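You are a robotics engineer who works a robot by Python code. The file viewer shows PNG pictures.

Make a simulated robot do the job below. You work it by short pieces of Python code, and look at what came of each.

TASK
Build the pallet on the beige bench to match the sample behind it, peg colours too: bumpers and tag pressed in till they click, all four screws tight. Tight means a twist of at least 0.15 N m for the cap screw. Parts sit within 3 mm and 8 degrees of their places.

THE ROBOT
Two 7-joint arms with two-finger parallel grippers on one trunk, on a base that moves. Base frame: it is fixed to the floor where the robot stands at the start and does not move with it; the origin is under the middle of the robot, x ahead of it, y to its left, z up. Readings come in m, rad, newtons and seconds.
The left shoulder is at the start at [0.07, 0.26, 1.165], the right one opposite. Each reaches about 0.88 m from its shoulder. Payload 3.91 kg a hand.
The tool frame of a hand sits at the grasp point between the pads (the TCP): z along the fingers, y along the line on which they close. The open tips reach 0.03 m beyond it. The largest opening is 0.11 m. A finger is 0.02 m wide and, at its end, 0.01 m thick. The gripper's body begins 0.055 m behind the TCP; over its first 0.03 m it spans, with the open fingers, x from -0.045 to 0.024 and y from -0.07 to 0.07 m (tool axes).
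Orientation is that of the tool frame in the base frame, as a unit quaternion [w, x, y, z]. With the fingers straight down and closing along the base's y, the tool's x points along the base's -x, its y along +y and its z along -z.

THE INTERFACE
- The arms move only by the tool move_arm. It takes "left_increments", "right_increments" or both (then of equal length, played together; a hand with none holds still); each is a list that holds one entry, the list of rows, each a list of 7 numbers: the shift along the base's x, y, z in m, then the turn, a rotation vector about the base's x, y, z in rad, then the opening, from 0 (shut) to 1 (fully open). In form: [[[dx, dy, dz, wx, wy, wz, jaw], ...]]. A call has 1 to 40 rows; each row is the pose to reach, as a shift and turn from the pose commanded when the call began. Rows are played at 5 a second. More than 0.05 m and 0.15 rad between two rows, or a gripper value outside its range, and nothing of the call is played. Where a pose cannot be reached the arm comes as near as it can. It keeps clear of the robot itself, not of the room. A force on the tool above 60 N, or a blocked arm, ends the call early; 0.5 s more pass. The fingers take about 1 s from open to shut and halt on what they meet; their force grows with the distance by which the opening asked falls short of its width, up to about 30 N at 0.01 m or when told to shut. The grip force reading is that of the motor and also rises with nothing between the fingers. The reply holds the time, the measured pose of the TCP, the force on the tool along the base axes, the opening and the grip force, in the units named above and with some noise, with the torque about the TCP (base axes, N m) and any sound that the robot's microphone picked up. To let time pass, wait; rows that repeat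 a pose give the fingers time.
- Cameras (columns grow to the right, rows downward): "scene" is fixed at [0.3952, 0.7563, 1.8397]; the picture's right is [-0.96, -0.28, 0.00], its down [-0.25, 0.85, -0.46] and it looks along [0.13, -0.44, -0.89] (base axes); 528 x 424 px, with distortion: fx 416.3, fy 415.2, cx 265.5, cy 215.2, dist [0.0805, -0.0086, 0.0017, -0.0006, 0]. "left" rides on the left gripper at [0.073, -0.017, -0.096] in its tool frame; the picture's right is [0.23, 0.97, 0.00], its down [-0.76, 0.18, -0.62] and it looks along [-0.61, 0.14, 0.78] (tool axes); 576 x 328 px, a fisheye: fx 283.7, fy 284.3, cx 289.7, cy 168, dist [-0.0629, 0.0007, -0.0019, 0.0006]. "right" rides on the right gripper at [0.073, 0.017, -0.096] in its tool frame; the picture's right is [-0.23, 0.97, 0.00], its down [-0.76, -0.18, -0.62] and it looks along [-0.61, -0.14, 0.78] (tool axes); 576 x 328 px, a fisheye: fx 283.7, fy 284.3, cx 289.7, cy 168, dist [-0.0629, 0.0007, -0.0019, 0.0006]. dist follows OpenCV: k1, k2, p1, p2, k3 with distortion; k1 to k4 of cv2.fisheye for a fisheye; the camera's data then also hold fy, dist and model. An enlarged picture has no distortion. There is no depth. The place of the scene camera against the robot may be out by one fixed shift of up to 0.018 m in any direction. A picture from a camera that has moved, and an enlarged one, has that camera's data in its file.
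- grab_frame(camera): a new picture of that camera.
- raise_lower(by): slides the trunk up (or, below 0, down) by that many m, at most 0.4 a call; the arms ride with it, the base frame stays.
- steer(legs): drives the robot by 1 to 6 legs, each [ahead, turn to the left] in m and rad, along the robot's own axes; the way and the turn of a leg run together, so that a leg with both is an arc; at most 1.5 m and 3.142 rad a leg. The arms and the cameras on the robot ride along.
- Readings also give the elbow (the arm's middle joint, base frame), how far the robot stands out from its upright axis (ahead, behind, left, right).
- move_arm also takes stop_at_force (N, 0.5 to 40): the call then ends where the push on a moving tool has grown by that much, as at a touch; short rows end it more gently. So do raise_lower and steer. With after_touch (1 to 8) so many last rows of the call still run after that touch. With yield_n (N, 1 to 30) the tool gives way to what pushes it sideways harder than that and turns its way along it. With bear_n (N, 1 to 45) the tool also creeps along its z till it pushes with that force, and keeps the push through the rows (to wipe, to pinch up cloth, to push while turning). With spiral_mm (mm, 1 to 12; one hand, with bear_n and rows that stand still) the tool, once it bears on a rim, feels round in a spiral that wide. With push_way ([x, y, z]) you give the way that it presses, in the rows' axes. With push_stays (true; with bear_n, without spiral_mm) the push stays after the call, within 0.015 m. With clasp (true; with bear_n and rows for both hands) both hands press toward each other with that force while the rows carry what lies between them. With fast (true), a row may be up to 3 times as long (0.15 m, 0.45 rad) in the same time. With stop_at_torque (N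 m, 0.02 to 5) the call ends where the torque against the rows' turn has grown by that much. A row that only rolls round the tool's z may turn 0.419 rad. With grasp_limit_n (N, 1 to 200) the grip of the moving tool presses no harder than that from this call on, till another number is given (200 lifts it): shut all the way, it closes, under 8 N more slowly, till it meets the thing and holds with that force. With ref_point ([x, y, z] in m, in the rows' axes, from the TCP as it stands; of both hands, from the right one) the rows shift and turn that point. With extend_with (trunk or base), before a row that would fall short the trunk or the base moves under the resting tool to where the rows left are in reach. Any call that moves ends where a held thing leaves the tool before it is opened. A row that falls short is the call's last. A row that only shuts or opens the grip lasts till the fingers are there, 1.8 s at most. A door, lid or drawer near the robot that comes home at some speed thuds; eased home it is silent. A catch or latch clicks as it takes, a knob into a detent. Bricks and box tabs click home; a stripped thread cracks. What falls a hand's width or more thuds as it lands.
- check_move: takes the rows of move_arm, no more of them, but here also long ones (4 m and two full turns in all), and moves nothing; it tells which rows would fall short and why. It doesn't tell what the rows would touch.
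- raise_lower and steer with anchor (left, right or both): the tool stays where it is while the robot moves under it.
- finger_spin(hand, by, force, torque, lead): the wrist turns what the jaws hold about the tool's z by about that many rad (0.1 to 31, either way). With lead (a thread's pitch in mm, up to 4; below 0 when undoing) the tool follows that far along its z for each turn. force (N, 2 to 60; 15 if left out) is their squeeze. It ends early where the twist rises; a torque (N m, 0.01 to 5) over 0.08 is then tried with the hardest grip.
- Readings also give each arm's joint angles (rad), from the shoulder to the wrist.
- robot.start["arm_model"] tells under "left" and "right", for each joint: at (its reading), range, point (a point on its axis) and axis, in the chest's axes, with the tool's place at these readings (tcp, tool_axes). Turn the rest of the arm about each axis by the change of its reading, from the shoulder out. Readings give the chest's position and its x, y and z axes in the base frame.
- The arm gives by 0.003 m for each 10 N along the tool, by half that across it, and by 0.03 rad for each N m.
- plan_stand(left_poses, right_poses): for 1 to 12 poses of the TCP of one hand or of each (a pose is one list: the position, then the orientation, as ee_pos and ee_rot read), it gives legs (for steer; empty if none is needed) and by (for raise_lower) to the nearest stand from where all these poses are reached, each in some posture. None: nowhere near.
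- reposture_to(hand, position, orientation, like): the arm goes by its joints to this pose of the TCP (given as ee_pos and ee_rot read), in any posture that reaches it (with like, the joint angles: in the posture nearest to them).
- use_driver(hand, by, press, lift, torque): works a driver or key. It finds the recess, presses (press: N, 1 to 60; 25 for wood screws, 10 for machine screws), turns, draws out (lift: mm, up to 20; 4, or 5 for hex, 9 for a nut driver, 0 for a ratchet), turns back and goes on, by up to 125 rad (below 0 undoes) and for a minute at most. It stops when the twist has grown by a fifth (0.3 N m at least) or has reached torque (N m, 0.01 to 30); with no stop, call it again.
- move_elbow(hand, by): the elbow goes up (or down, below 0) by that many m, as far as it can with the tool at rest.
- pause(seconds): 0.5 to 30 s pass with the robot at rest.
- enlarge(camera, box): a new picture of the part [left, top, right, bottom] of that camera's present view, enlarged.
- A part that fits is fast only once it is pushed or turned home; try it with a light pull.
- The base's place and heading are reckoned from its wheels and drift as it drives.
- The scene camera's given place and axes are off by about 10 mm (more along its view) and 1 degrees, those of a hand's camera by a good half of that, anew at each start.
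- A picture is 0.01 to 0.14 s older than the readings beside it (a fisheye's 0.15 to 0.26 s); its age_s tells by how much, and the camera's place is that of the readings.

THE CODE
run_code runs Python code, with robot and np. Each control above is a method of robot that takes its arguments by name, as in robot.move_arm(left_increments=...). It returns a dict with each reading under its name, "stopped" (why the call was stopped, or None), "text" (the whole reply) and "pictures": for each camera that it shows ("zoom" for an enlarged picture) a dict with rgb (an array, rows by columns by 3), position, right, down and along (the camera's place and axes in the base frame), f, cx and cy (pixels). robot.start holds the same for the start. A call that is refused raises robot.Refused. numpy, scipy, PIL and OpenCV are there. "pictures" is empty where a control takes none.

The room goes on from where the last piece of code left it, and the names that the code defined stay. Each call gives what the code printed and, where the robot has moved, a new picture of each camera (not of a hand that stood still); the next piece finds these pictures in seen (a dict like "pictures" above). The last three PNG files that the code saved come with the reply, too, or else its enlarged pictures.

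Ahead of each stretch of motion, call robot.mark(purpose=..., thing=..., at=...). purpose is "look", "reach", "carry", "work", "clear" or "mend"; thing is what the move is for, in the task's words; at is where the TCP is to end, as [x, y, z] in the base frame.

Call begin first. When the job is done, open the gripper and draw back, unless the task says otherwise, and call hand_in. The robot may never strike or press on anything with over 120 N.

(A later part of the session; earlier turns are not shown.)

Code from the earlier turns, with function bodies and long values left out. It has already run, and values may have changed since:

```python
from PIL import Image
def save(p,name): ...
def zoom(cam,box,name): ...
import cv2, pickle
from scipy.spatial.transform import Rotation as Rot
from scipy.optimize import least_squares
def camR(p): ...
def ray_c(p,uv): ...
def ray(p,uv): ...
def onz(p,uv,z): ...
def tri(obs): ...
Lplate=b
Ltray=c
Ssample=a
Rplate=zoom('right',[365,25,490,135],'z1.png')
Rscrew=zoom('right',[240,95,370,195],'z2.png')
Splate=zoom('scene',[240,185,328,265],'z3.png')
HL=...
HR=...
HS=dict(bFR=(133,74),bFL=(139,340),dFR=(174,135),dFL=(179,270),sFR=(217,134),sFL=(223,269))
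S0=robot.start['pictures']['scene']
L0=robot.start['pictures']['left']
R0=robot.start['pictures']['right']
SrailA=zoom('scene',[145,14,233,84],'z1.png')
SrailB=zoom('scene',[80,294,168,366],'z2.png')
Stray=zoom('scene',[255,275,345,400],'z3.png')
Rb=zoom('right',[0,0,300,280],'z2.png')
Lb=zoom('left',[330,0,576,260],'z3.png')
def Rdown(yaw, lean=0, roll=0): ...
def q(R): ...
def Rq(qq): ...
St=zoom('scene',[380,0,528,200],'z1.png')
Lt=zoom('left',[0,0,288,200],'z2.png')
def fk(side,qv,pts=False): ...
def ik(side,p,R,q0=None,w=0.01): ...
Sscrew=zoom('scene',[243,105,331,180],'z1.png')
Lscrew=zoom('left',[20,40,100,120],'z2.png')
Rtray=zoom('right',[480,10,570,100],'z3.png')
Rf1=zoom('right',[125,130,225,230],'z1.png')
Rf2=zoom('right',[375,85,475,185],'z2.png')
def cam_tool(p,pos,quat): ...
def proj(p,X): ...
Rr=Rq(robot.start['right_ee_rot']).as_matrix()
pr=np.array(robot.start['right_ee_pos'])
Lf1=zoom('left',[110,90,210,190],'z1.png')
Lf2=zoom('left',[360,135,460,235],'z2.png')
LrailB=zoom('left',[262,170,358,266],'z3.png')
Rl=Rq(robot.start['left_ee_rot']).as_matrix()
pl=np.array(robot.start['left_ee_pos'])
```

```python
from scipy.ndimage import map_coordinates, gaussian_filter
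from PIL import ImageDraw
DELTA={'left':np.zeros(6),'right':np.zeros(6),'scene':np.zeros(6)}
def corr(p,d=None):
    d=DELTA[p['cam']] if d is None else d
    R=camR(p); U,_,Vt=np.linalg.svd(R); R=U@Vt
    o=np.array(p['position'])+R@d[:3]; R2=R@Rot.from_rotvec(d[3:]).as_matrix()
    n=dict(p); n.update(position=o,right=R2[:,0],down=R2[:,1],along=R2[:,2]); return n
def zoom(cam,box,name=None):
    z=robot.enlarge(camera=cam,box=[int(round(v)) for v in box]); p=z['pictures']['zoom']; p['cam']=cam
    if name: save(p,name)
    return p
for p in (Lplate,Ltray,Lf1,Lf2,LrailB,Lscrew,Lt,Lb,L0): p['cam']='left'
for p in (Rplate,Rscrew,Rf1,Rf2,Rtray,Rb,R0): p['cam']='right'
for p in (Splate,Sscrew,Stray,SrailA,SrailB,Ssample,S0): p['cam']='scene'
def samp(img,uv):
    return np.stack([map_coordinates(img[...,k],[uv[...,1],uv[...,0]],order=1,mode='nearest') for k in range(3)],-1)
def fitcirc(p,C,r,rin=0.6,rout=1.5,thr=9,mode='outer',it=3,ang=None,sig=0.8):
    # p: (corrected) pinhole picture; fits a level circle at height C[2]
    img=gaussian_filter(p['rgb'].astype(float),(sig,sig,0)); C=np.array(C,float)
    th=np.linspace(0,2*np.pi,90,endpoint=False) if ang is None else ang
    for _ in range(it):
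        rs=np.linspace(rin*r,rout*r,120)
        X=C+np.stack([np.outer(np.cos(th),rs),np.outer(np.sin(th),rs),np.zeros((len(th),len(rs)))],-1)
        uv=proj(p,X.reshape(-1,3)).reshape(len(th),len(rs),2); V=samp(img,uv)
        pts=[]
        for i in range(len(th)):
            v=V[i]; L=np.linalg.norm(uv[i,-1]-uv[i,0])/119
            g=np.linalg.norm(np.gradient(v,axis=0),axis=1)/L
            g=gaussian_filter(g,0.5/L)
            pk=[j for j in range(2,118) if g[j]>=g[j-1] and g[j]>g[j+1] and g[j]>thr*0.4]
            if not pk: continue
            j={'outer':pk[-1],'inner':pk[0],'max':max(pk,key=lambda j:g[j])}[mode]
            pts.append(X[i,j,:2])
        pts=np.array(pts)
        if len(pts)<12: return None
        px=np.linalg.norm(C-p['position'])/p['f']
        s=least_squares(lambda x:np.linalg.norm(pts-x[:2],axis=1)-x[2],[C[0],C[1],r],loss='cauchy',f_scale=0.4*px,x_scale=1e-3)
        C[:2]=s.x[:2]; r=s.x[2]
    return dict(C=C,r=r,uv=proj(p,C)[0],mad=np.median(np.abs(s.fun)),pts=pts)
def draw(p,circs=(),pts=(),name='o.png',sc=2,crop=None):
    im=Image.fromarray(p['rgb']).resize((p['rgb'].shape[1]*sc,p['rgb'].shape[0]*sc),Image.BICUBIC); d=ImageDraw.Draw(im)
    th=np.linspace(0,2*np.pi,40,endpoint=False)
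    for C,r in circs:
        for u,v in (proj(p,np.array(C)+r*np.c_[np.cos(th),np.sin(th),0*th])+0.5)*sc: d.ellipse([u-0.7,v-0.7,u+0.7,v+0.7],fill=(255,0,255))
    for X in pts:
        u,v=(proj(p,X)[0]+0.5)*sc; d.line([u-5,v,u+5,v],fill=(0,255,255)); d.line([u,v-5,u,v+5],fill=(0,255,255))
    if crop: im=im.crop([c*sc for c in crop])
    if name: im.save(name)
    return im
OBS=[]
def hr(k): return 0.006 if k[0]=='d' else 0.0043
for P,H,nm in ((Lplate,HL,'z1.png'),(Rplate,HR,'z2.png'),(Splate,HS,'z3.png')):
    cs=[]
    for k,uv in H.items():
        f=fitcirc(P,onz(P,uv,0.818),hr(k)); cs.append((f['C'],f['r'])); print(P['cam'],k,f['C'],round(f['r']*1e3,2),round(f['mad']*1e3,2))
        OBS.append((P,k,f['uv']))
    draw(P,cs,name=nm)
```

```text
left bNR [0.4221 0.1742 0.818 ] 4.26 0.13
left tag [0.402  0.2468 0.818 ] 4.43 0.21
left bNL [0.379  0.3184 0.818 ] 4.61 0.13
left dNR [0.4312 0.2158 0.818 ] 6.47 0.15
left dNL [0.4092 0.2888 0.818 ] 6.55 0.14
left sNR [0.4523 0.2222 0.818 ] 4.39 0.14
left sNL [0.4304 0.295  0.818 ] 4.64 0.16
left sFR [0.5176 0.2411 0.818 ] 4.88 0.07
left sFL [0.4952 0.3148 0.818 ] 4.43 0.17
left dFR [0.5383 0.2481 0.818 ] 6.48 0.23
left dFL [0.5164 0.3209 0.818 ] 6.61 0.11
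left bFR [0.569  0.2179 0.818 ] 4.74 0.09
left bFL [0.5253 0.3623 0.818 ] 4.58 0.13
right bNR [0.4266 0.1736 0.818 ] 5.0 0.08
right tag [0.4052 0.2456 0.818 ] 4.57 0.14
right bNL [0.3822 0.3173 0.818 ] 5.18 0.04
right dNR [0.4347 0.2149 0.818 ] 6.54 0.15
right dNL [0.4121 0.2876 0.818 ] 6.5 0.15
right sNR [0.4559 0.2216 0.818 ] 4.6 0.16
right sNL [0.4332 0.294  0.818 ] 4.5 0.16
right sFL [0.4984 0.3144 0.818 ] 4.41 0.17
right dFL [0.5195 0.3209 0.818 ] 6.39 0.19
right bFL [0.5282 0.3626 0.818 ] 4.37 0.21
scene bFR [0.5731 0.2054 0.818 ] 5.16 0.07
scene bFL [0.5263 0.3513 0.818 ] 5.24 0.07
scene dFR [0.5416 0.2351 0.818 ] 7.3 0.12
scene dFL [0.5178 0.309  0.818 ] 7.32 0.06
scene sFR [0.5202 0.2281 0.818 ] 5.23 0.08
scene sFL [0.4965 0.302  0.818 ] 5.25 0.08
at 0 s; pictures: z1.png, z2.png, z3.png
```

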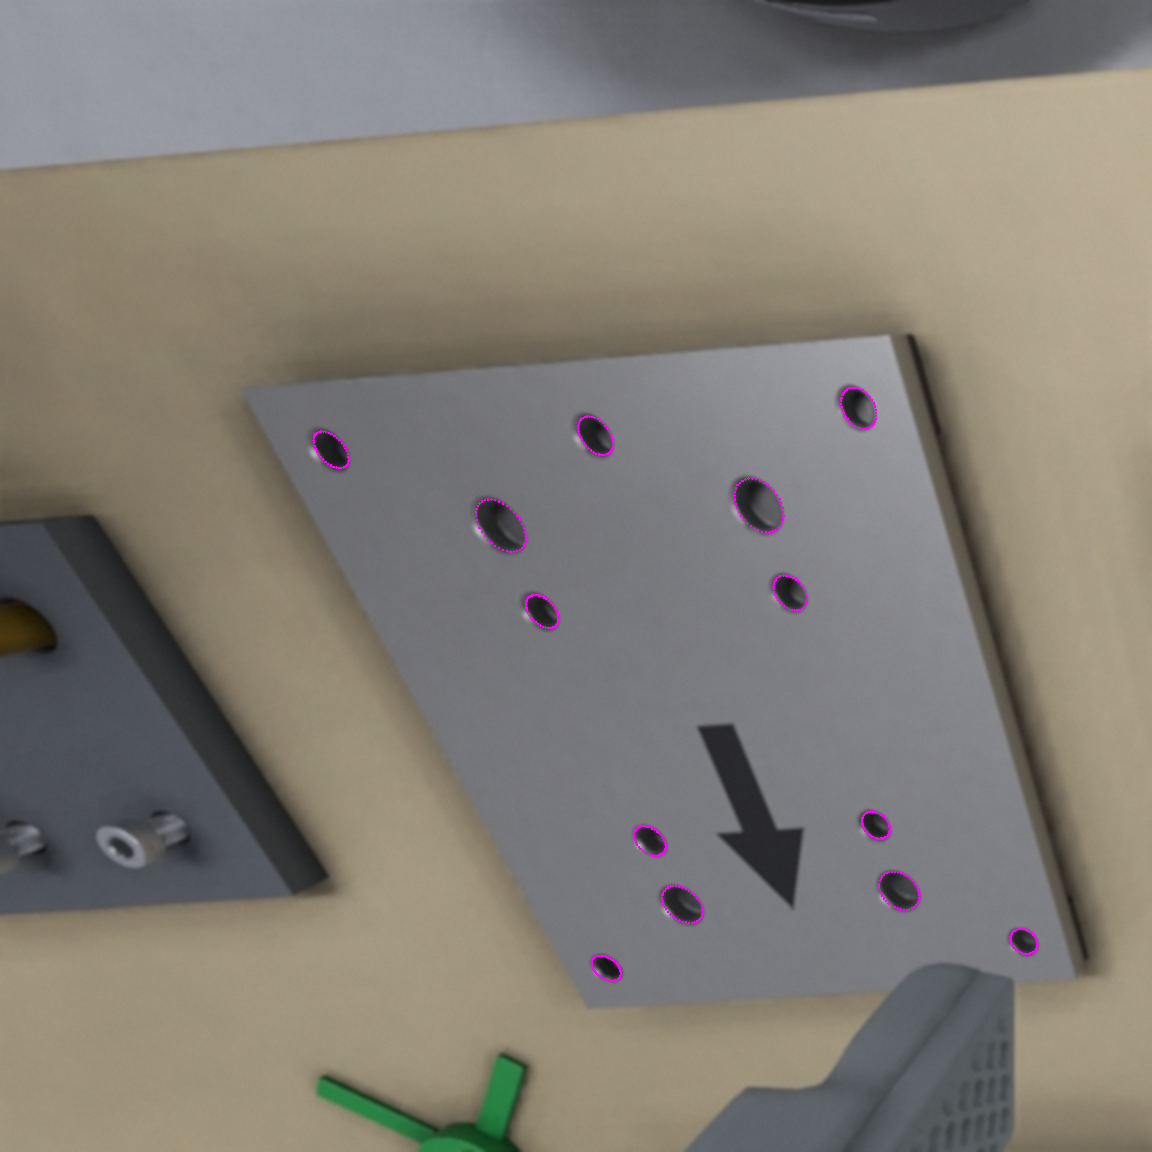

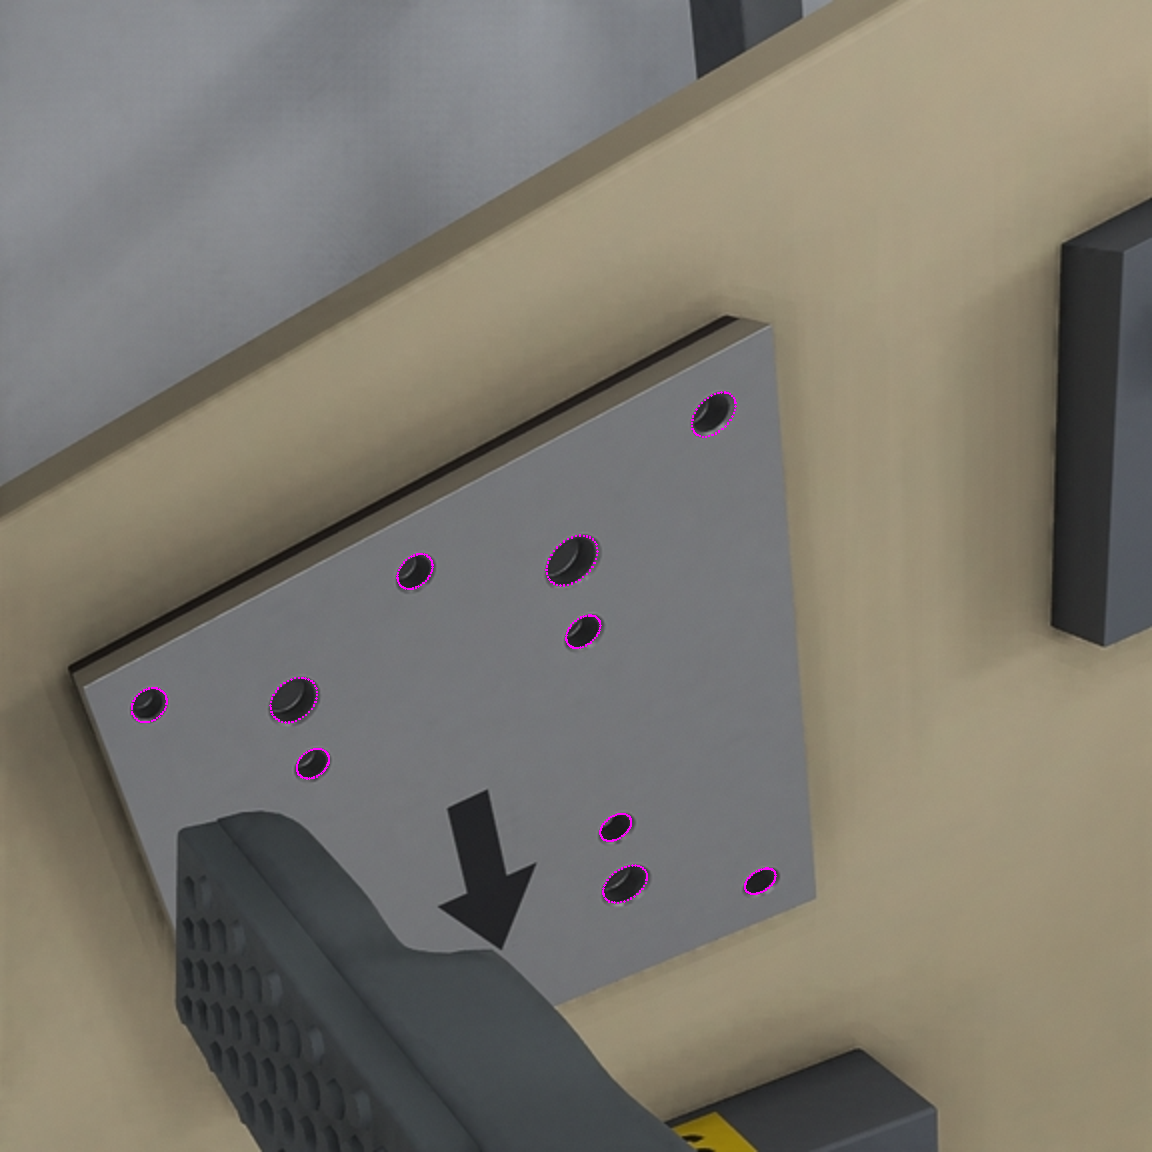

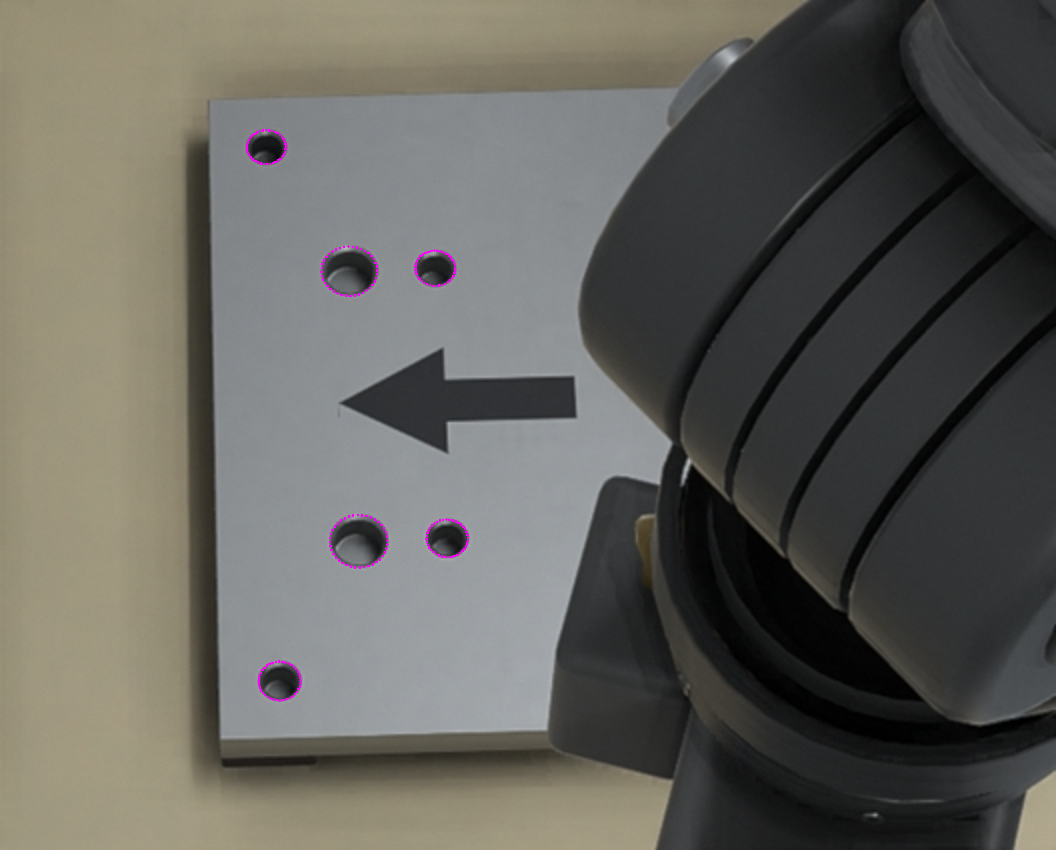

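```python
CT={'left':np.array([0.073,-0.017,-0.096]),'right':np.array([0.073,0.017,-0.096])}
def rect(p,O,ex,ey,nx,ny,res):
    g=O+np.arange(ny)[:,None,None]*res*ey+np.arange(nx)[None,:,None]*res*ex
    uv=proj(p,g.reshape(-1,3)).reshape(ny,nx,2); return samp(p['rgb'].astype(float),uv)
def padimg(P,sg,pos,R,gap=0.1101):
    O=pos+R@np.array([-0.02,sg*gap/2,0.04]); im=rect(P,O,R[:,0],-R[:,2],400,700,1e-4)
    return np.clip((im-20)*2.2,0,255).astype(np.uint8)
Image.fromarray(np.hstack([padimg(Lf1,-1,pl,Rl),padimg(Lf2,1,pl,Rl)])).save('z1.png')
Image.fromarray(np.hstack([padimg(Rf1,-1,pr,Rr),padimg(Rf2,1,pr,Rr)])).save('z2.png')
```

```text
at 0 s; pictures: z1.png, z2.png
```

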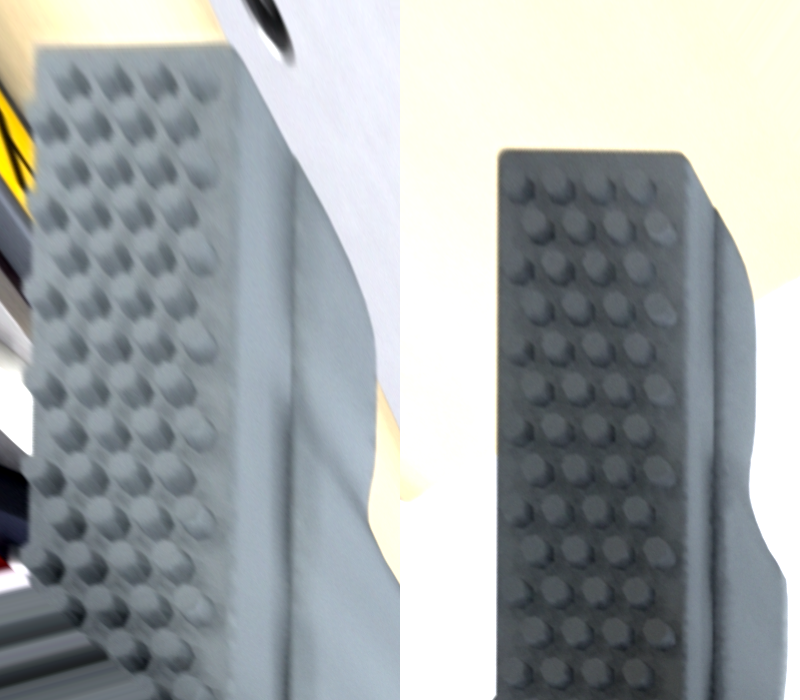

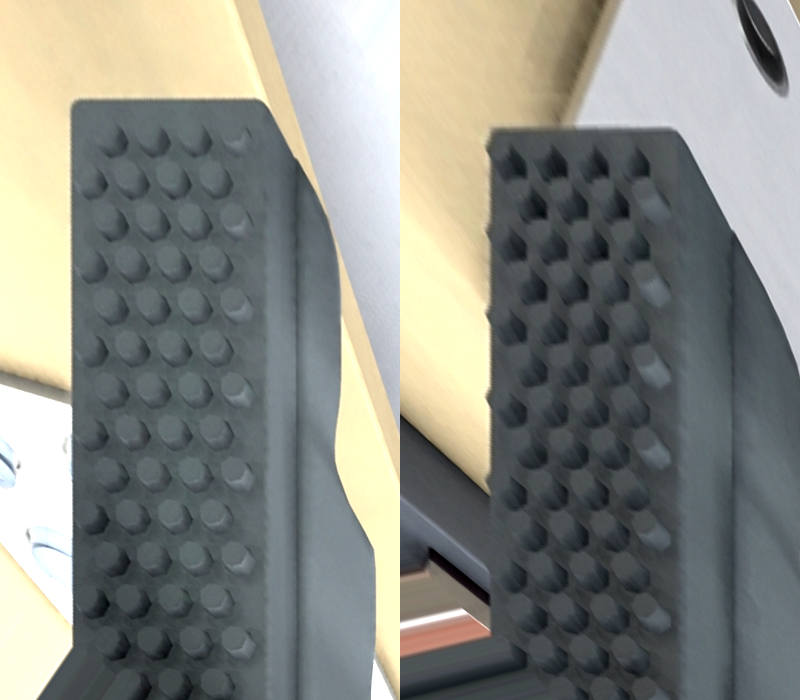

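```python
def fish_proj(p,X):
    c=(np.atleast_2d(X)-np.array(p['position']))@camR(p)
    if p.get('model')=='fisheye':
        r=np.hypot(c[:,0],c[:,1]); th=np.arctan2(r,c[:,2]); k=p['dist']
        td=th*(1+k[0]*th**2+k[1]*th**4+k[2]*th**6+k[3]*th**8)
        return np.c_[p['f']*td*c[:,0]/r+p['cx'],p['fy']*td*c[:,1]/r+p['cy']]
    x=c[:,0]/c[:,2]; y=c[:,1]/c[:,2]; k=p['dist']; r2=x*x+y*y; s=1+k[0]*r2+k[1]*r2*r2
    return np.c_[p['f']*x*s+p['cx'],p['fy']*y*s+p['cy']]
def native(cam):
    p=robot.grab_frame(camera=cam)['pictures'][cam]; p['cam']=cam; return p
def zat(cam,X,half=30,name=None,nat=None):
    n=nat or native(cam); uv=fish_proj(corr(n),X); H,W=n['rgb'].shape[:2]
    c=(uv.min(0)+uv.max(0))/2; h=(uv.max(0)-uv.min(0))/2+half
    box=[max(0,c[0]-h[0]),max(0,c[1]-h[1]),min(W,c[0]+h[0]),min(H,c[1]+h[1])]
    return zoom(cam,box,name)
FP={}
for cam,pos,R in (('left',pl,Rl),('right',pr,Rr)):
    ims=[]
    for sg in (-1,1):
        P=zat(cam,pos+R@np.array([-0.002,sg*0.055,0.012]),33); FP[cam,sg]=P; print(P['f'])
        O=pos+R@np.array([-0.02,sg*0.05505,0.04]); im=rect(P,O,R[:,0],-R[:,2],600,900,0.5e-4)
        m=np.median(im[400:800,250:450]); ims.append(np.clip((im-m)*4+120,0,255).astype(np.uint8))
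    Image.fromarray(np.hstack(ims)).save(cam+'.png')
```

```text
1880.6
2064.6
2060.9
1895.9
at 0 s; pictures: left.png, right.png
```

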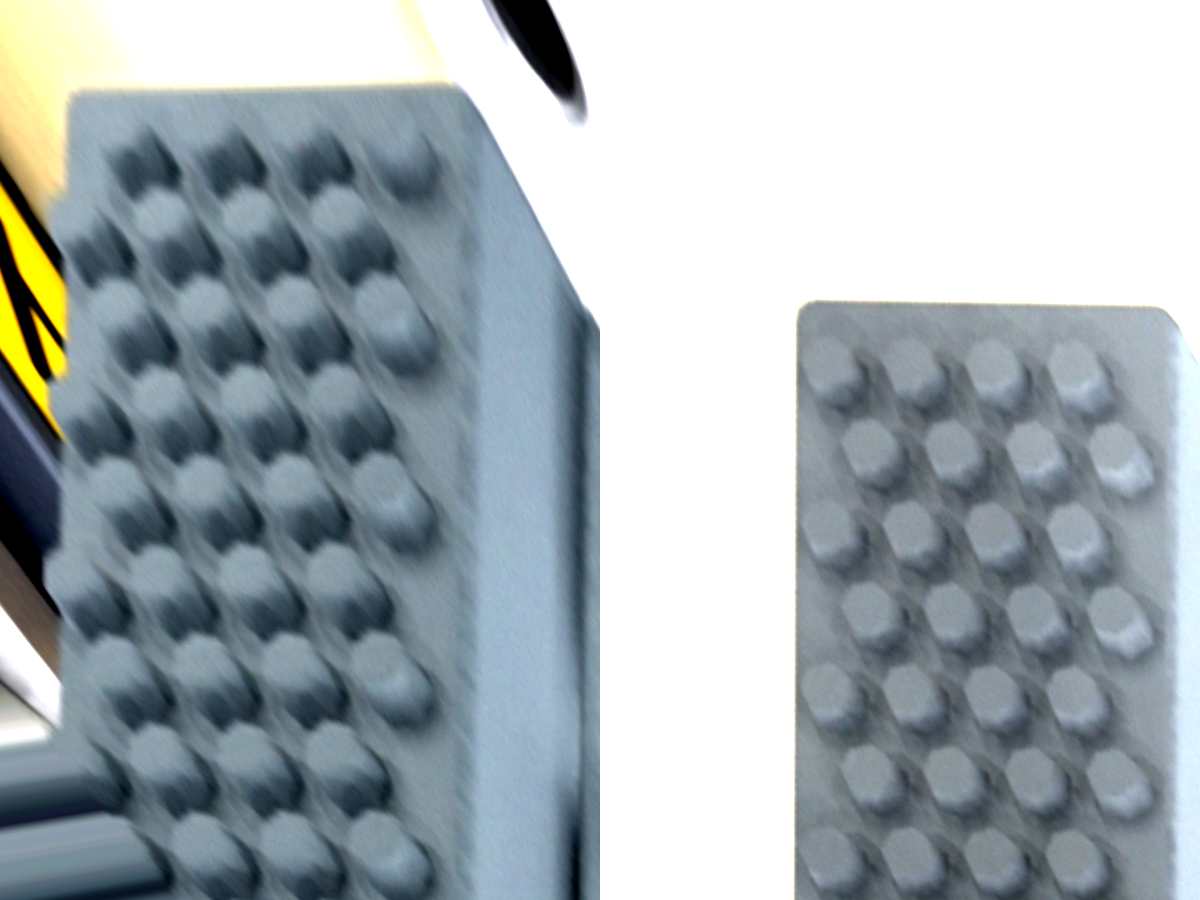

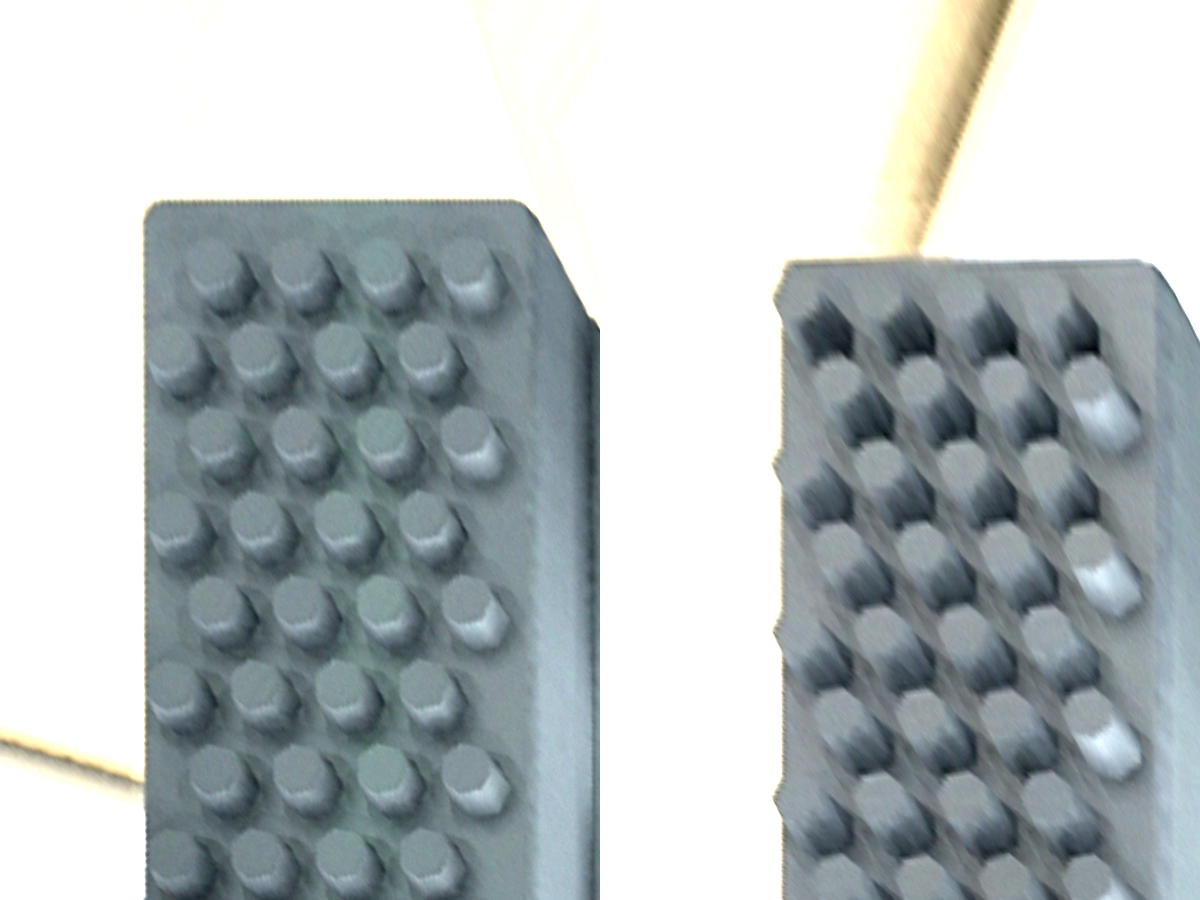

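```python
DOT={('left',-1):{1:[(76,218),(160,215),(248,214),(337,213)],2:[(117,307),(203,305),(292,304),(381,302)],3:[(73,397),(160,394),(247,393),(335,392)],4:[(114,485),(202,483),(291,482),(380,481)],5:[(72,575),(158,573),(245,572),(333,571)],6:[(113,664),(200,662),(289,661),(378,660)],7:[None,(157,753),(244,752),(332,751)],8:[None,(199,841),(287,840),(376,839)]},
('left',1):{0:[(829,365),(910,366),(992,366),(1072,367)],1:[(869,445),(950,446),(1031,446),(1113,447)],2:[(829,527),(910,527),(991,528),(1072,529)],3:[(868,607),(949,608),(1031,609),(1112,610)],4:[(828,688),(909,689),(991,690),(1071,691)],5:[(867,769),(948,770),(1030,771),(1111,772)],6:[(827,850),(908,851),(990,852),(1070,853)]},
('right',-1):{0:[(212,265),(296,265),(381,265),(465,265)],1:[(172,350),(255,349),(339,349),(424,349)],2:[(213,434),(297,434),(381,433),(466,433)],3:[(172,518),(255,518),(340,517),(424,517)],4:[(214,602),(298,602),(382,601),(466,601)],5:[(172,686),(256,686),(340,686),(425,685)],6:[(214,770),(298,770),(382,770),(467,769)],7:[(173,854),(257,854),(341,854),(425,853)]},
('right',1):{1:[(838,384),(921,383),(1005,382),(1088,382)],2:[None,(880,466),(963,466),(1047,466)],3:[(838,550),(921,550),(1005,549),(1088,548)],4:[None,(880,633),(963,633),(1047,632)],5:[(838,717),(921,716),(1005,716),(1088,715)],6:[None,(880,800),(963,799),(1047,799)]}}
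# nominal camera pose in the tool frame (mirror-symmetric average of both hands)
def orth(R): U,_,Vt=np.linalg.svd(R); return U@Vt
cR=cam_tool(R0,pr,robot.start['right_ee_rot']); cL=cam_tool(L0,pl,robot.start['left_ee_rot'])
My=np.diag([1,-1,1.]); Mx=np.diag([-1,1,1.])
RCT={'right':orth((cR[1]+My@cL[1]@Mx)/2)}; RCT['left']=My@RCT['right']@Mx
CT={'right':np.array([0.0728,0.017,-0.096]),'left':np.array([0.0728,-0.017,-0.096])}
print(RCT)
FOBS=[]
for (cam,sg),D in DOT.items():
    pos,R=(pl,Rl) if cam=='left' else (pr,Rr); P=FP[cam,sg]
    for j,row in D.items():
        for i,uv in enumerate(row):
            if uv is None: continue
            u=uv[0]-(600 if sg>0 else 0); X=pos+R@np.array([-0.02+u*5e-5,sg*0.05505,0.04-uv[1]*5e-5])
            c=(X-P['position'])@camR(P); FOBS.append((cam,sg,i,j,c/np.linalg.norm(c)))
def tool_of(p):
    R=orth(camR(p))@RCT[p['cam']].T; return np.array(p['position'])-R@CT[p['cam']],R
print(tool_of(L0),tool_of(R0))
OBS=[]
def hr(k): return 0.0073 if k[0]=='d' else 0.0052
for cam,P0,H in (('left',Lplate,HL),('right',Rplate,HR),('scene',Splate,HS)):
    nat=native(cam); ims=[]
    for k,uv in H.items():
        X=onz(P0,uv,0.818); P=zat(cam,X,30,nat=nat)
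        f=fitcirc(P,X,hr(k),0.75,1.3,thr=5); print(cam,k,f['C'],round(f['r']*1e3,2),round(f['mad']*1e3,2))
        P['view']=cam+'0'; OBS.append(({a:b for a,b in P.items() if a!='rgb'},k,f['uv']))
        u,v=f['uv']; ims.append(draw(P,[(f['C'],f['r'])],name=None,crop=[int(u-45),int(v-45),int(u+45),int(v+45)]))
    while len(ims)%5: ims.append(Image.new('RGB',ims[0].size))
    Image.fromarray(np.vstack([np.hstack([np.array(i.resize((180,180))) for i in ims[r:r+5]]) for r in range(0,len(ims),5)])).save(cam+'.png')
```

```text
{'right': array([[-0.2279, -0.7618, -0.6063],
       [ 0.9737, -0.1781, -0.1422],
       [ 0.0003, -0.6228,  0.7824]]), 'left': array([[ 0.2279, -0.7618, -0.6063],
       [ 0.9737,  0.1781,  0.1422],
       [-0.0003, -0.6228,  0.7824]])}
(array([0.3899, 0.5003, 1.1443]), array([[-1.    ,  0.0019, -0.0005],
       [ 0.0019,  1.    ,  0.0007],
       [ 0.0005,  0.0007, -1.    ]])) (array([0.3158, 0.0332, 1.1531]), array([[-1.    , -0.0001,  0.0005],
       [-0.0001,  1.    ,  0.0007],
       [-0.0005,  0.0007, -1.    ]]))
left bNR [0.4225 0.1733 0.818 ] 5.16 0.07
left tag [0.4023 0.2459 0.818 ] 5.24 0.04
left bNL [0.3792 0.3176 0.818 ] 5.26 0.02
left dNR [0.4315 0.2149 0.818 ] 7.22 0.06
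left dNL [0.4096 0.288  0.818 ] 7.26 0.03
left sNR [0.4526 0.2213 0.818 ] 5.21 0.05
left sNL [0.4307 0.2944 0.818 ] 5.25 0.03
left sFR [0.5179 0.2412 0.818 ] 5.2 0.05
left sFL [0.4959 0.3142 0.818 ] 5.23 0.03
left dFR [0.5388 0.2476 0.818 ] 7.19 0.03
left dFL [0.5169 0.3205 0.818 ] 7.22 0.03
left bFR [0.5692 0.218  0.818 ] 5.15 0.05
left bFL [0.5259 0.362  0.818 ] 5.23 0.03
right bNR [0.4269 0.1737 0.818 ] 5.26 0.03
right tag [0.4061 0.246  0.818 ] 5.25 0.02
right bNL [0.3824 0.3174 0.818 ] 5.25 0.05
right dNR [0.4357 0.2153 0.818 ] 7.25 0.03
right dNL [0.4131 0.2882 0.818 ] 7.24 0.04
right sNR [0.4568 0.2219 0.818 ] 5.27 0.03
right sNL [0.434  0.2947 0.818 ] 5.24 0.04
right sFL [0.4993 0.315  0.818 ] 5.24 0.05
right dFL [0.5206 0.3217 0.818 ] 7.24 0.04
right bFL [0.5291 0.3632 0.818 ] 5.23 0.04
scene bFR [0.5731 0.2053 0.818 ] 5.28 0.07
scene bFL [0.5263 0.3513 0.818 ] 5.33 0.03
scene dFR [0.5415 0.2349 0.818 ] 7.38 0.06
scene dFL [0.5177 0.3089 0.818 ] 7.4 0.06
scene sFR [0.5201 0.2279 0.818 ] 5.3 0.05
scene sFL [0.4964 0.3019 0.818 ] 5.32 0.05
at 0 s; pictures: left.png, right.png, scene.png
```

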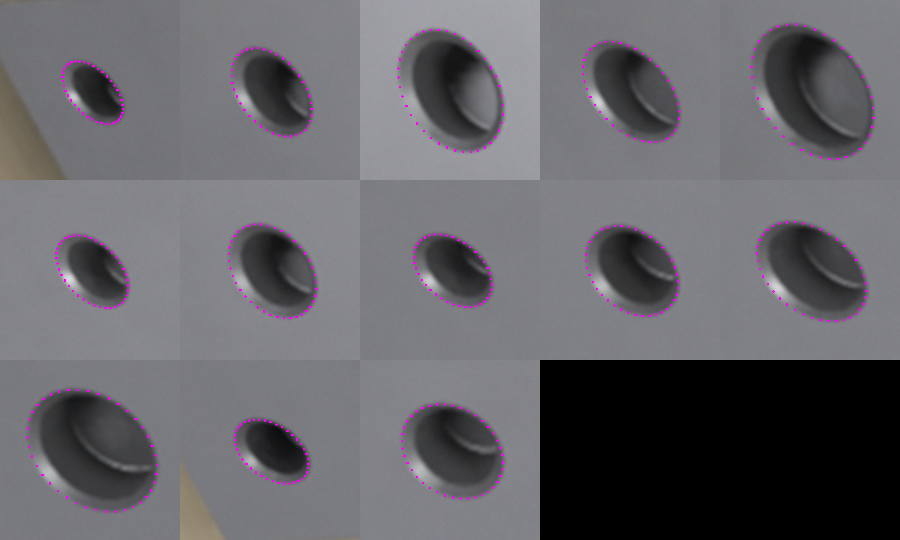

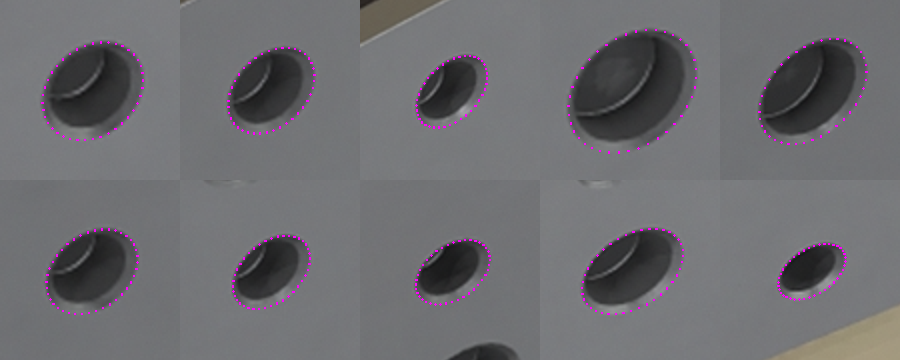

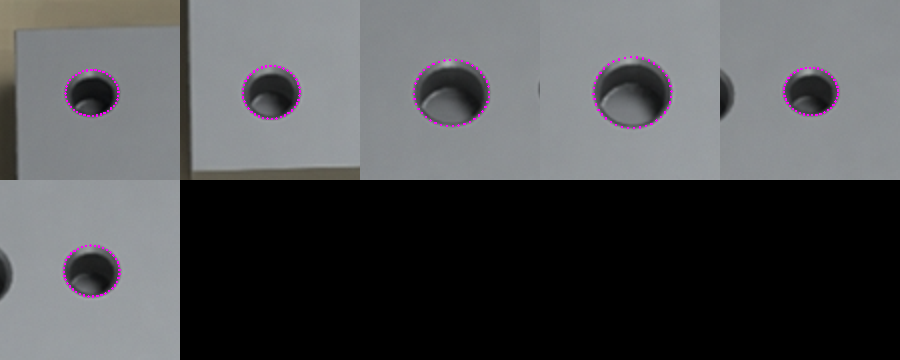

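```python
CT['scene']=np.zeros(3); RCT['scene']=np.eye(3)
VIEWS={}; RO=[]   # RO: (view,key,ray in camera frame,sigma)
def addview(name,p,rd=None,ep=0):
    T,R=tool_of(p)
    if rd is not None and p['cam']!='scene':
        s=p['cam']; T=(T+np.array(rd[s+'_ee_pos']))/2; R=orth(R+Rq(rd[s+'_ee_rot']).as_matrix())
    VIEWS[name]=dict(cam=p['cam'],T=T,R=R,ep=ep,n=np.zeros(6))
addview('left0',L0,robot.start); addview('right0',R0,robot.start); addview('scene0',S0)
for P,k,uv in OBS: RO.append((P['view'],k,ray_c(P,uv),0.0003))
PL={0:np.array([0.475,0.268,0.818,0.298])}; LAY=np.array([0.076,0.075,0.056,0.038,0.034,-0.076])
DP=np.array([0.0042,0.0042,0.026,0.0]); FREE={}
def plate_local(k,L):
    if k=='tag': return np.array([L[5],0,0])
    sx=1 if k[1]=='F' else -1; sy=1 if k[2]=='L' else -1
    return {'b':np.array([sx*L[0],sy*L[1],0]),'d':np.array([sx*L[2],sy*L[3],0]),'s':np.array([sx*L[4],sy*L[3],0]),'p':np.array([sx*0.0125,sy*L[3],0])}[k[0]]
def platept(k,pl_=None,L=None):
    pl_=PL[max(PL)] if pl_ is None else pl_; v=plate_local(k,LAY if L is None else L); c,s=np.cos(pl_[3]),np.sin(pl_[3])
    return pl_[:3]+np.array([c*v[0]-s*v[1],s*v[0]+c*v[1],0])
def campose(v,d,n):
    cam=v['cam']; Rt=Rot.from_rotvec(n[3:]).as_matrix()@v['R']; T=v['T']+n[:3]
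    Rc=Rt@RCT[cam]; return T+Rt@CT[cam]+Rc@d[:3], Rc@Rot.from_rotvec(d[3:]).as_matrix()
def BA(verbose=True):
    global LAY,DP
    cams=['left','right','scene']; vs=list(VIEWS); eps=list(PL); fr=list(FREE)
    x0=np.concatenate([DELTA[c] for c in cams]+[VIEWS[v]['n'] for v in vs]+[PL[e] for e in eps]+[LAY,DP]+[FREE[k] for k in fr])
    def un(x):
        i=0; D={};N={};P={};F={}
        for c in cams: D[c]=x[i:i+6]; i+=6
        for v in vs: N[v]=x[i:i+6]; i+=6
        for e in eps: P[e]=x[i:i+4]; i+=4
        L=x[i:i+6]; i+=6; dp=x[i:i+4]; i+=4
        for k in fr: F[k]=x[i:i+3]; i+=3
        return D,N,P,L,dp,F
    FO={c:[o for o in FOBS if o[0]==c] for c in ('left','right')}
    FA={c:(np.array([o[1:4] for o in FO[c]],float),np.array([o[4] for o in FO[c]])) for c in FO}
    def f(x,parts=False):
        D,N,P,L,dp,F=un(x); cp={v:campose(VIEWS[v],D[VIEWS[v]['cam']],N[v]) for v in vs}; r=[]
        for v,k,d,s in RO:
            X=F[k] if k in F else platept(k,P[VIEWS[v]['ep']],L); o,R=cp[v]; c=(X-o)@R; r.append((c/np.linalg.norm(c)-d)/s)
        r1=np.concatenate(r); r2=[]
        for c in FA:
            a,d=FA[c]; sg,i,j=a.T; off=np.where(j%2==0,1,-1)*(-sg)*dp[0]/4
            X=np.c_[(i-1.5)*dp[0]+off,sg*(0.05505+dp[3]),dp[2]-j*dp[1]]
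            o=CT[c]+RCT[c]@D[c][:3]; R=RCT[c]@Rot.from_rotvec(D[c][3:]).as_matrix(); cc=(X-o)@R
            r2.append(((cc/np.linalg.norm(cc,axis=1)[:,None]-d)/0.001).ravel())
        r2=np.concatenate(r2)
        r3=np.concatenate([D[c]/np.r_[[0.004]*3,[0.008]*3] for c in cams[:2]]+[D['scene']/np.r_[[0.015]*3,[0.015]*3],[(dp[2]-0.026)/0.001,dp[3]/0.0005]])
        r4=np.concatenate([N[v]/(np.r_[[0.0003]*3,[0.001]*3] if VIEWS[v]['cam']!='scene' else (1e-5 if VIEWS[v]['ep']==0 else np.r_[0.02,0.02,1e-4,1e-4,1e-4,0.02])) for v in vs])
        return (r1,r2,r3,r4) if parts else np.concatenate([r1,r2,r3,r4])
    s=least_squares(f,x0,x_scale=1e-3,loss='soft_l1',f_scale=2.5)
    D,N,P,L,dp,F=un(s.x); DELTA.update(D); PL.update(P); LAY=L; DP=dp; FREE.update(F)
    for v in vs: VIEWS[v]['n']=N[v]
    sd=np.sqrt(np.diag(np.linalg.pinv(s.jac.T@s.jac))); Ds,Ns,Ps,Ls,dps,Fs=un(sd)
    if verbose:
        print('rms',[round(float(np.sqrt(np.mean(r**2))),2) for r in f(s.x,True)])
        for c in cams: print(c,D[c]*1e3,'+-',Ds[c]*1e3)
        for e in eps: print('plate',e,P[e],Ps[e])
        print('lay',L*1e3,'dots',dp*1e3,dps*1e3)
    return f(s.x,True)
r=BA()
```

```text
rms [0.25, 0.16, 0.52, 0.44]
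left [-1.3526 -4.484  -1.8669 -6.2889  3.343  -1.3146] +- [0.2597 0.633  1.3443 1.6421 1.6816 0.4247]
right [-0.4787 -1.5737 -2.3735  3.5341 -3.3957  1.757 ] +- [0.2371 0.639  1.3467 1.7251 1.5169 0.4099]
scene [-2.6615  5.2608 14.6945 -4.9771  1.9125 13.4689] +- [9.5138 9.6583 4.972  8.5487 8.4154 4.6877]
plate 0 [0.4736 0.2671 0.818  0.2971] [0.0012 0.0004 0.0019 0.0011]
lay [ 76.6156  75.1746  56.0435  38.0764  34.0532 -75.104 ] dots [ 4.1773  4.187  25.9179 -0.1029] [0.0381 0.0367 0.9534 0.4599]
at 0 s; pictures: none, as the robot has not moved
```

```python
Lc=corr(Ltray); Rc=corr(Rtray); Sc=corr(Stray)
TL=dict(tag=(78,238),b1=(182,231),b2=(286,224),b3=(391,216),b4=(495,208),red=(145,366),blue=(238,359),green=(332,353),yellow=(428,346))
TR=dict(tag=(262,477),b1=(318,449),b2=(379,419),b3=(447,386),b4=(523,349),red=(285,514),blue=(337,490),green=(395,464),yellow=(460,435))
TS=dict(b1=(303,122),b2=(308,195),b3=(314,272),b4=(321,355),red=(213,89),blue=(217,161),green=(221,236),yellow=(224,315))
PART={}
for k in TL:
    obs=[(Lc,TL[k]),(Rc,TR[k])]+([(Sc,TS[k])] if k in TS else [])
    X,e=tri(obs); PART[k]=X; print(k,X,np.array(e)*1e3)
a=zat('right',np.array([PART['tag'],PART['red'],PART['b1']]),15,'z1.png')
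b=zat('left',np.array([PART['tag'],PART['red'],PART['b1']]),20,'z2.png')
c=zat('left',np.array([[0.72,0.33,0.86]]),40,'z3.png')
```

```text
tag [0.38   0.4373 0.8301] [1.4041 1.4041]
b1 [0.3646 0.4858 0.8296] [0.4551 1.4558 1.1065]
b2 [0.3502 0.5336 0.8293] [0.6294 0.9859 0.8135]
b3 [0.3354 0.5815 0.8297] [0.62   0.8549 0.7259]
b4 [0.3205 0.6298 0.8293] [0.684  0.665  1.2277]
red [0.4296 0.4802 0.8321] [0.7366 1.2751 0.5894]
blue [0.4149 0.5277 0.831 ] [0.5371 1.1998 0.6706]
green [0.4003 0.5753 0.8312] [0.2984 0.9969 0.7111]
yellow [0.3856 0.6234 0.8316] [0.5096 0.5181 0.0223]
at 0 s; pictures: z1.png, z2.png, z3.png
```

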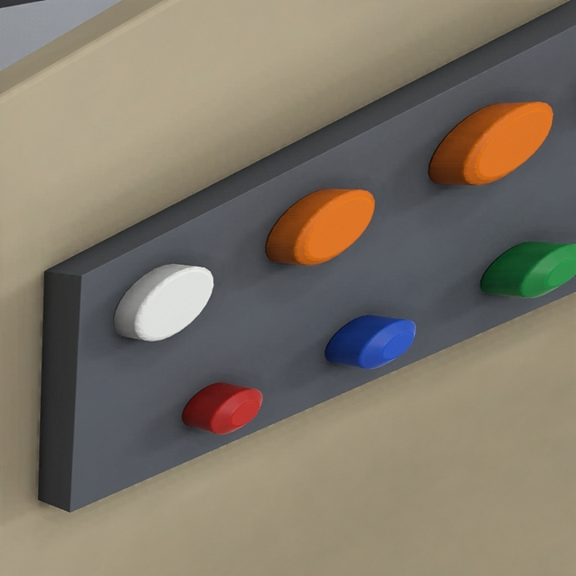

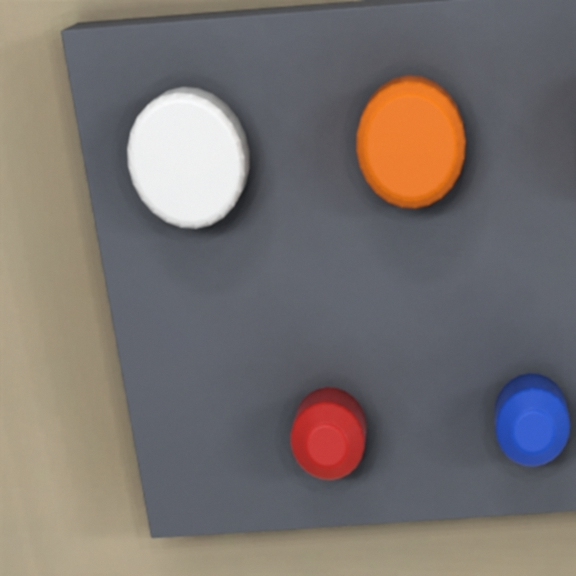

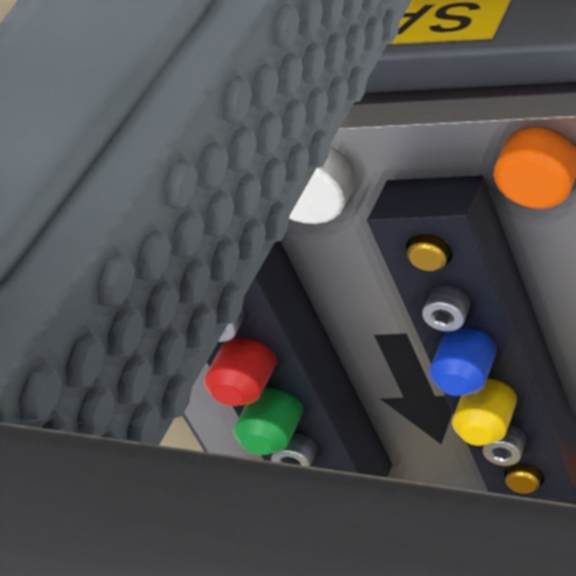

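```python
TH=np.linspace(0,2*np.pi,120,endpoint=False)
def circs3(C,prof,Rm=None):
    X=np.vstack([np.c_[r*np.cos(TH),r*np.sin(TH),np.full(len(TH),z)] for r,z in prof])
    return np.array(C)+(X if Rm is None else X@Rm.T)
def hull(p,X):
    uv=proj(p,X).astype(np.float32); return cv2.convexHull(uv,clockwise=False)[:,0,:].astype(float)
def hull_samples(h,n=100):
    e=np.roll(h,-1,0)-h; L=np.linalg.norm(e,axis=1); cs=np.r_[0,np.cumsum(L)]
    s=np.linspace(0,cs[-1],n,endpoint=False); i=np.searchsorted(cs,s,'right')-1
    P=h[i]+e[i]*((s-cs[i])/L[i])[:,None]; N=np.c_[e[i,1],-e[i,0]]/L[i,None]
    N*=np.sign(((P-h.mean(0))*N).sum(1))[:,None]; return P,N
def edges(p,P,N,w,feat=None):
    if 'sm' not in p: p['sm']=gaussian_filter(p['rgb'].astype(float),(0.9,0.9,0))
    t=np.arange(-w,w+0.01,0.25); uv=P[:,None,:]+t[None,:,None]*N[:,None,:]; V=samp(p['sm'],uv)
    if feat is not None: V=feat(V)
    g=np.linalg.norm(np.gradient(V,axis=1),axis=2); g=gaussian_filter(g,(0,2)); j=g.argmax(1)
    H,W=p['rgb'].shape[:2]; E=uv[np.arange(len(P)),j]
    ok=(j>1)&(j<len(t)-2)&(g.max(1)>0.5)&(E[:,0]>3)&(E[:,0]<W-4)&(E[:,1]>3)&(E[:,1]<H-4)
    return E,ok
def fitsil(ps,model,x0,ws=(10,5,3),keep=None,prior=None,feat=None):
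    x=np.array(x0,float)
    for w in ws:
        data=[]
        for p in ps:
            P,N=hull_samples(hull(p,model(x))); E,ok=edges(p,P,N,w,feat)
            if keep is not None: ok&=keep(p,P,N)
            data.append((p,E[ok],N[ok]))
        def f(x):
            X=model(x); r=[(proj(p,X)@N.T).max(0)-(E*N).sum(1) for p,E,N in data]
            if prior is not None: r.append(prior(x))
            return np.concatenate(r)
        s=least_squares(f,x,x_scale=1e-3,diff_step=1e-5,loss='cauchy',f_scale=0.7); x=s.x
    return x,float(np.median(np.abs(s.fun))),data
def drawsil(p,X,E=None,half=None,size=400):
    h=hull(p,X); P,_=hull_samples(h,70); c=(h.min(0)+h.max(0))/2; half=half or (h.max(0)-h.min(0)).max()*0.8
    box=[c[0]-half,c[1]-half,c[0]+half,c[1]+half]; sc=size/(2*half)
    im=Image.fromarray(p['rgb']).transform((size,size),Image.EXTENT,box,Image.BICUBIC); d=ImageDraw.Draw(im)
    for u,v in (P+0.5-box[:2])*sc: d.ellipse([u-0.8,v-0.8,u+0.8,v+0.8],fill=(255,0,255))
    return np.array(im)
def disc(x,c=0.0015): return circs3([x[0],x[1],0],[(x[4],x[3]),(x[4],x[2]-c),(x[4]-c,x[2])])
nat={c:native(c) for c in ('left','right','scene')}; ims=[]; SH={}
for k in ('tag','b1','b2','b3','b4'):
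    ps=[corr(zat(c,PART[k],25,nat=nat[c])) for c in (('left','right') if k in('tag','b1') else ('left','right','scene'))]
    x,m,data=fitsil(ps,disc,[*PART[k],0.821,0.011]); SH[k]=x; print(k,x,m)
    if k in('tag','b2'): ims+= [drawsil(p,disc(x),size=250) for p in ps]
Image.fromarray(np.hstack(ims)).save('z1.png')
print(tri([(corr(a),(79,274)),(corr(b),(62,31))]),tri([(corr(a),(70,512)),(corr(b),(151,537))]))
```

```text
tag [0.3797 0.438  0.8311 0.8189 0.0127] 0.5168307271855497
b1 [0.3647 0.4859 0.8319 0.8304 0.012 ] 0.24978652515426347
b2 [0.35   0.5335 0.8328 0.833  0.0118] 0.6936703899114036
b3 [0.3349 0.5813 0.8327 0.8314 0.012 ] 0.2920890520111925
b4 [0.3202 0.6293 0.8327 0.819  0.012 ] 0.4390313617930701
(array([0.3631, 0.4071, 0.8168]), [0.00018042022890716138, 0.00018042022890730618]) (array([0.468 , 0.4388, 0.8186]), [0.0005049788445243523, 0.0005049788445245048])
at 0 s; pictures: z1.png
```

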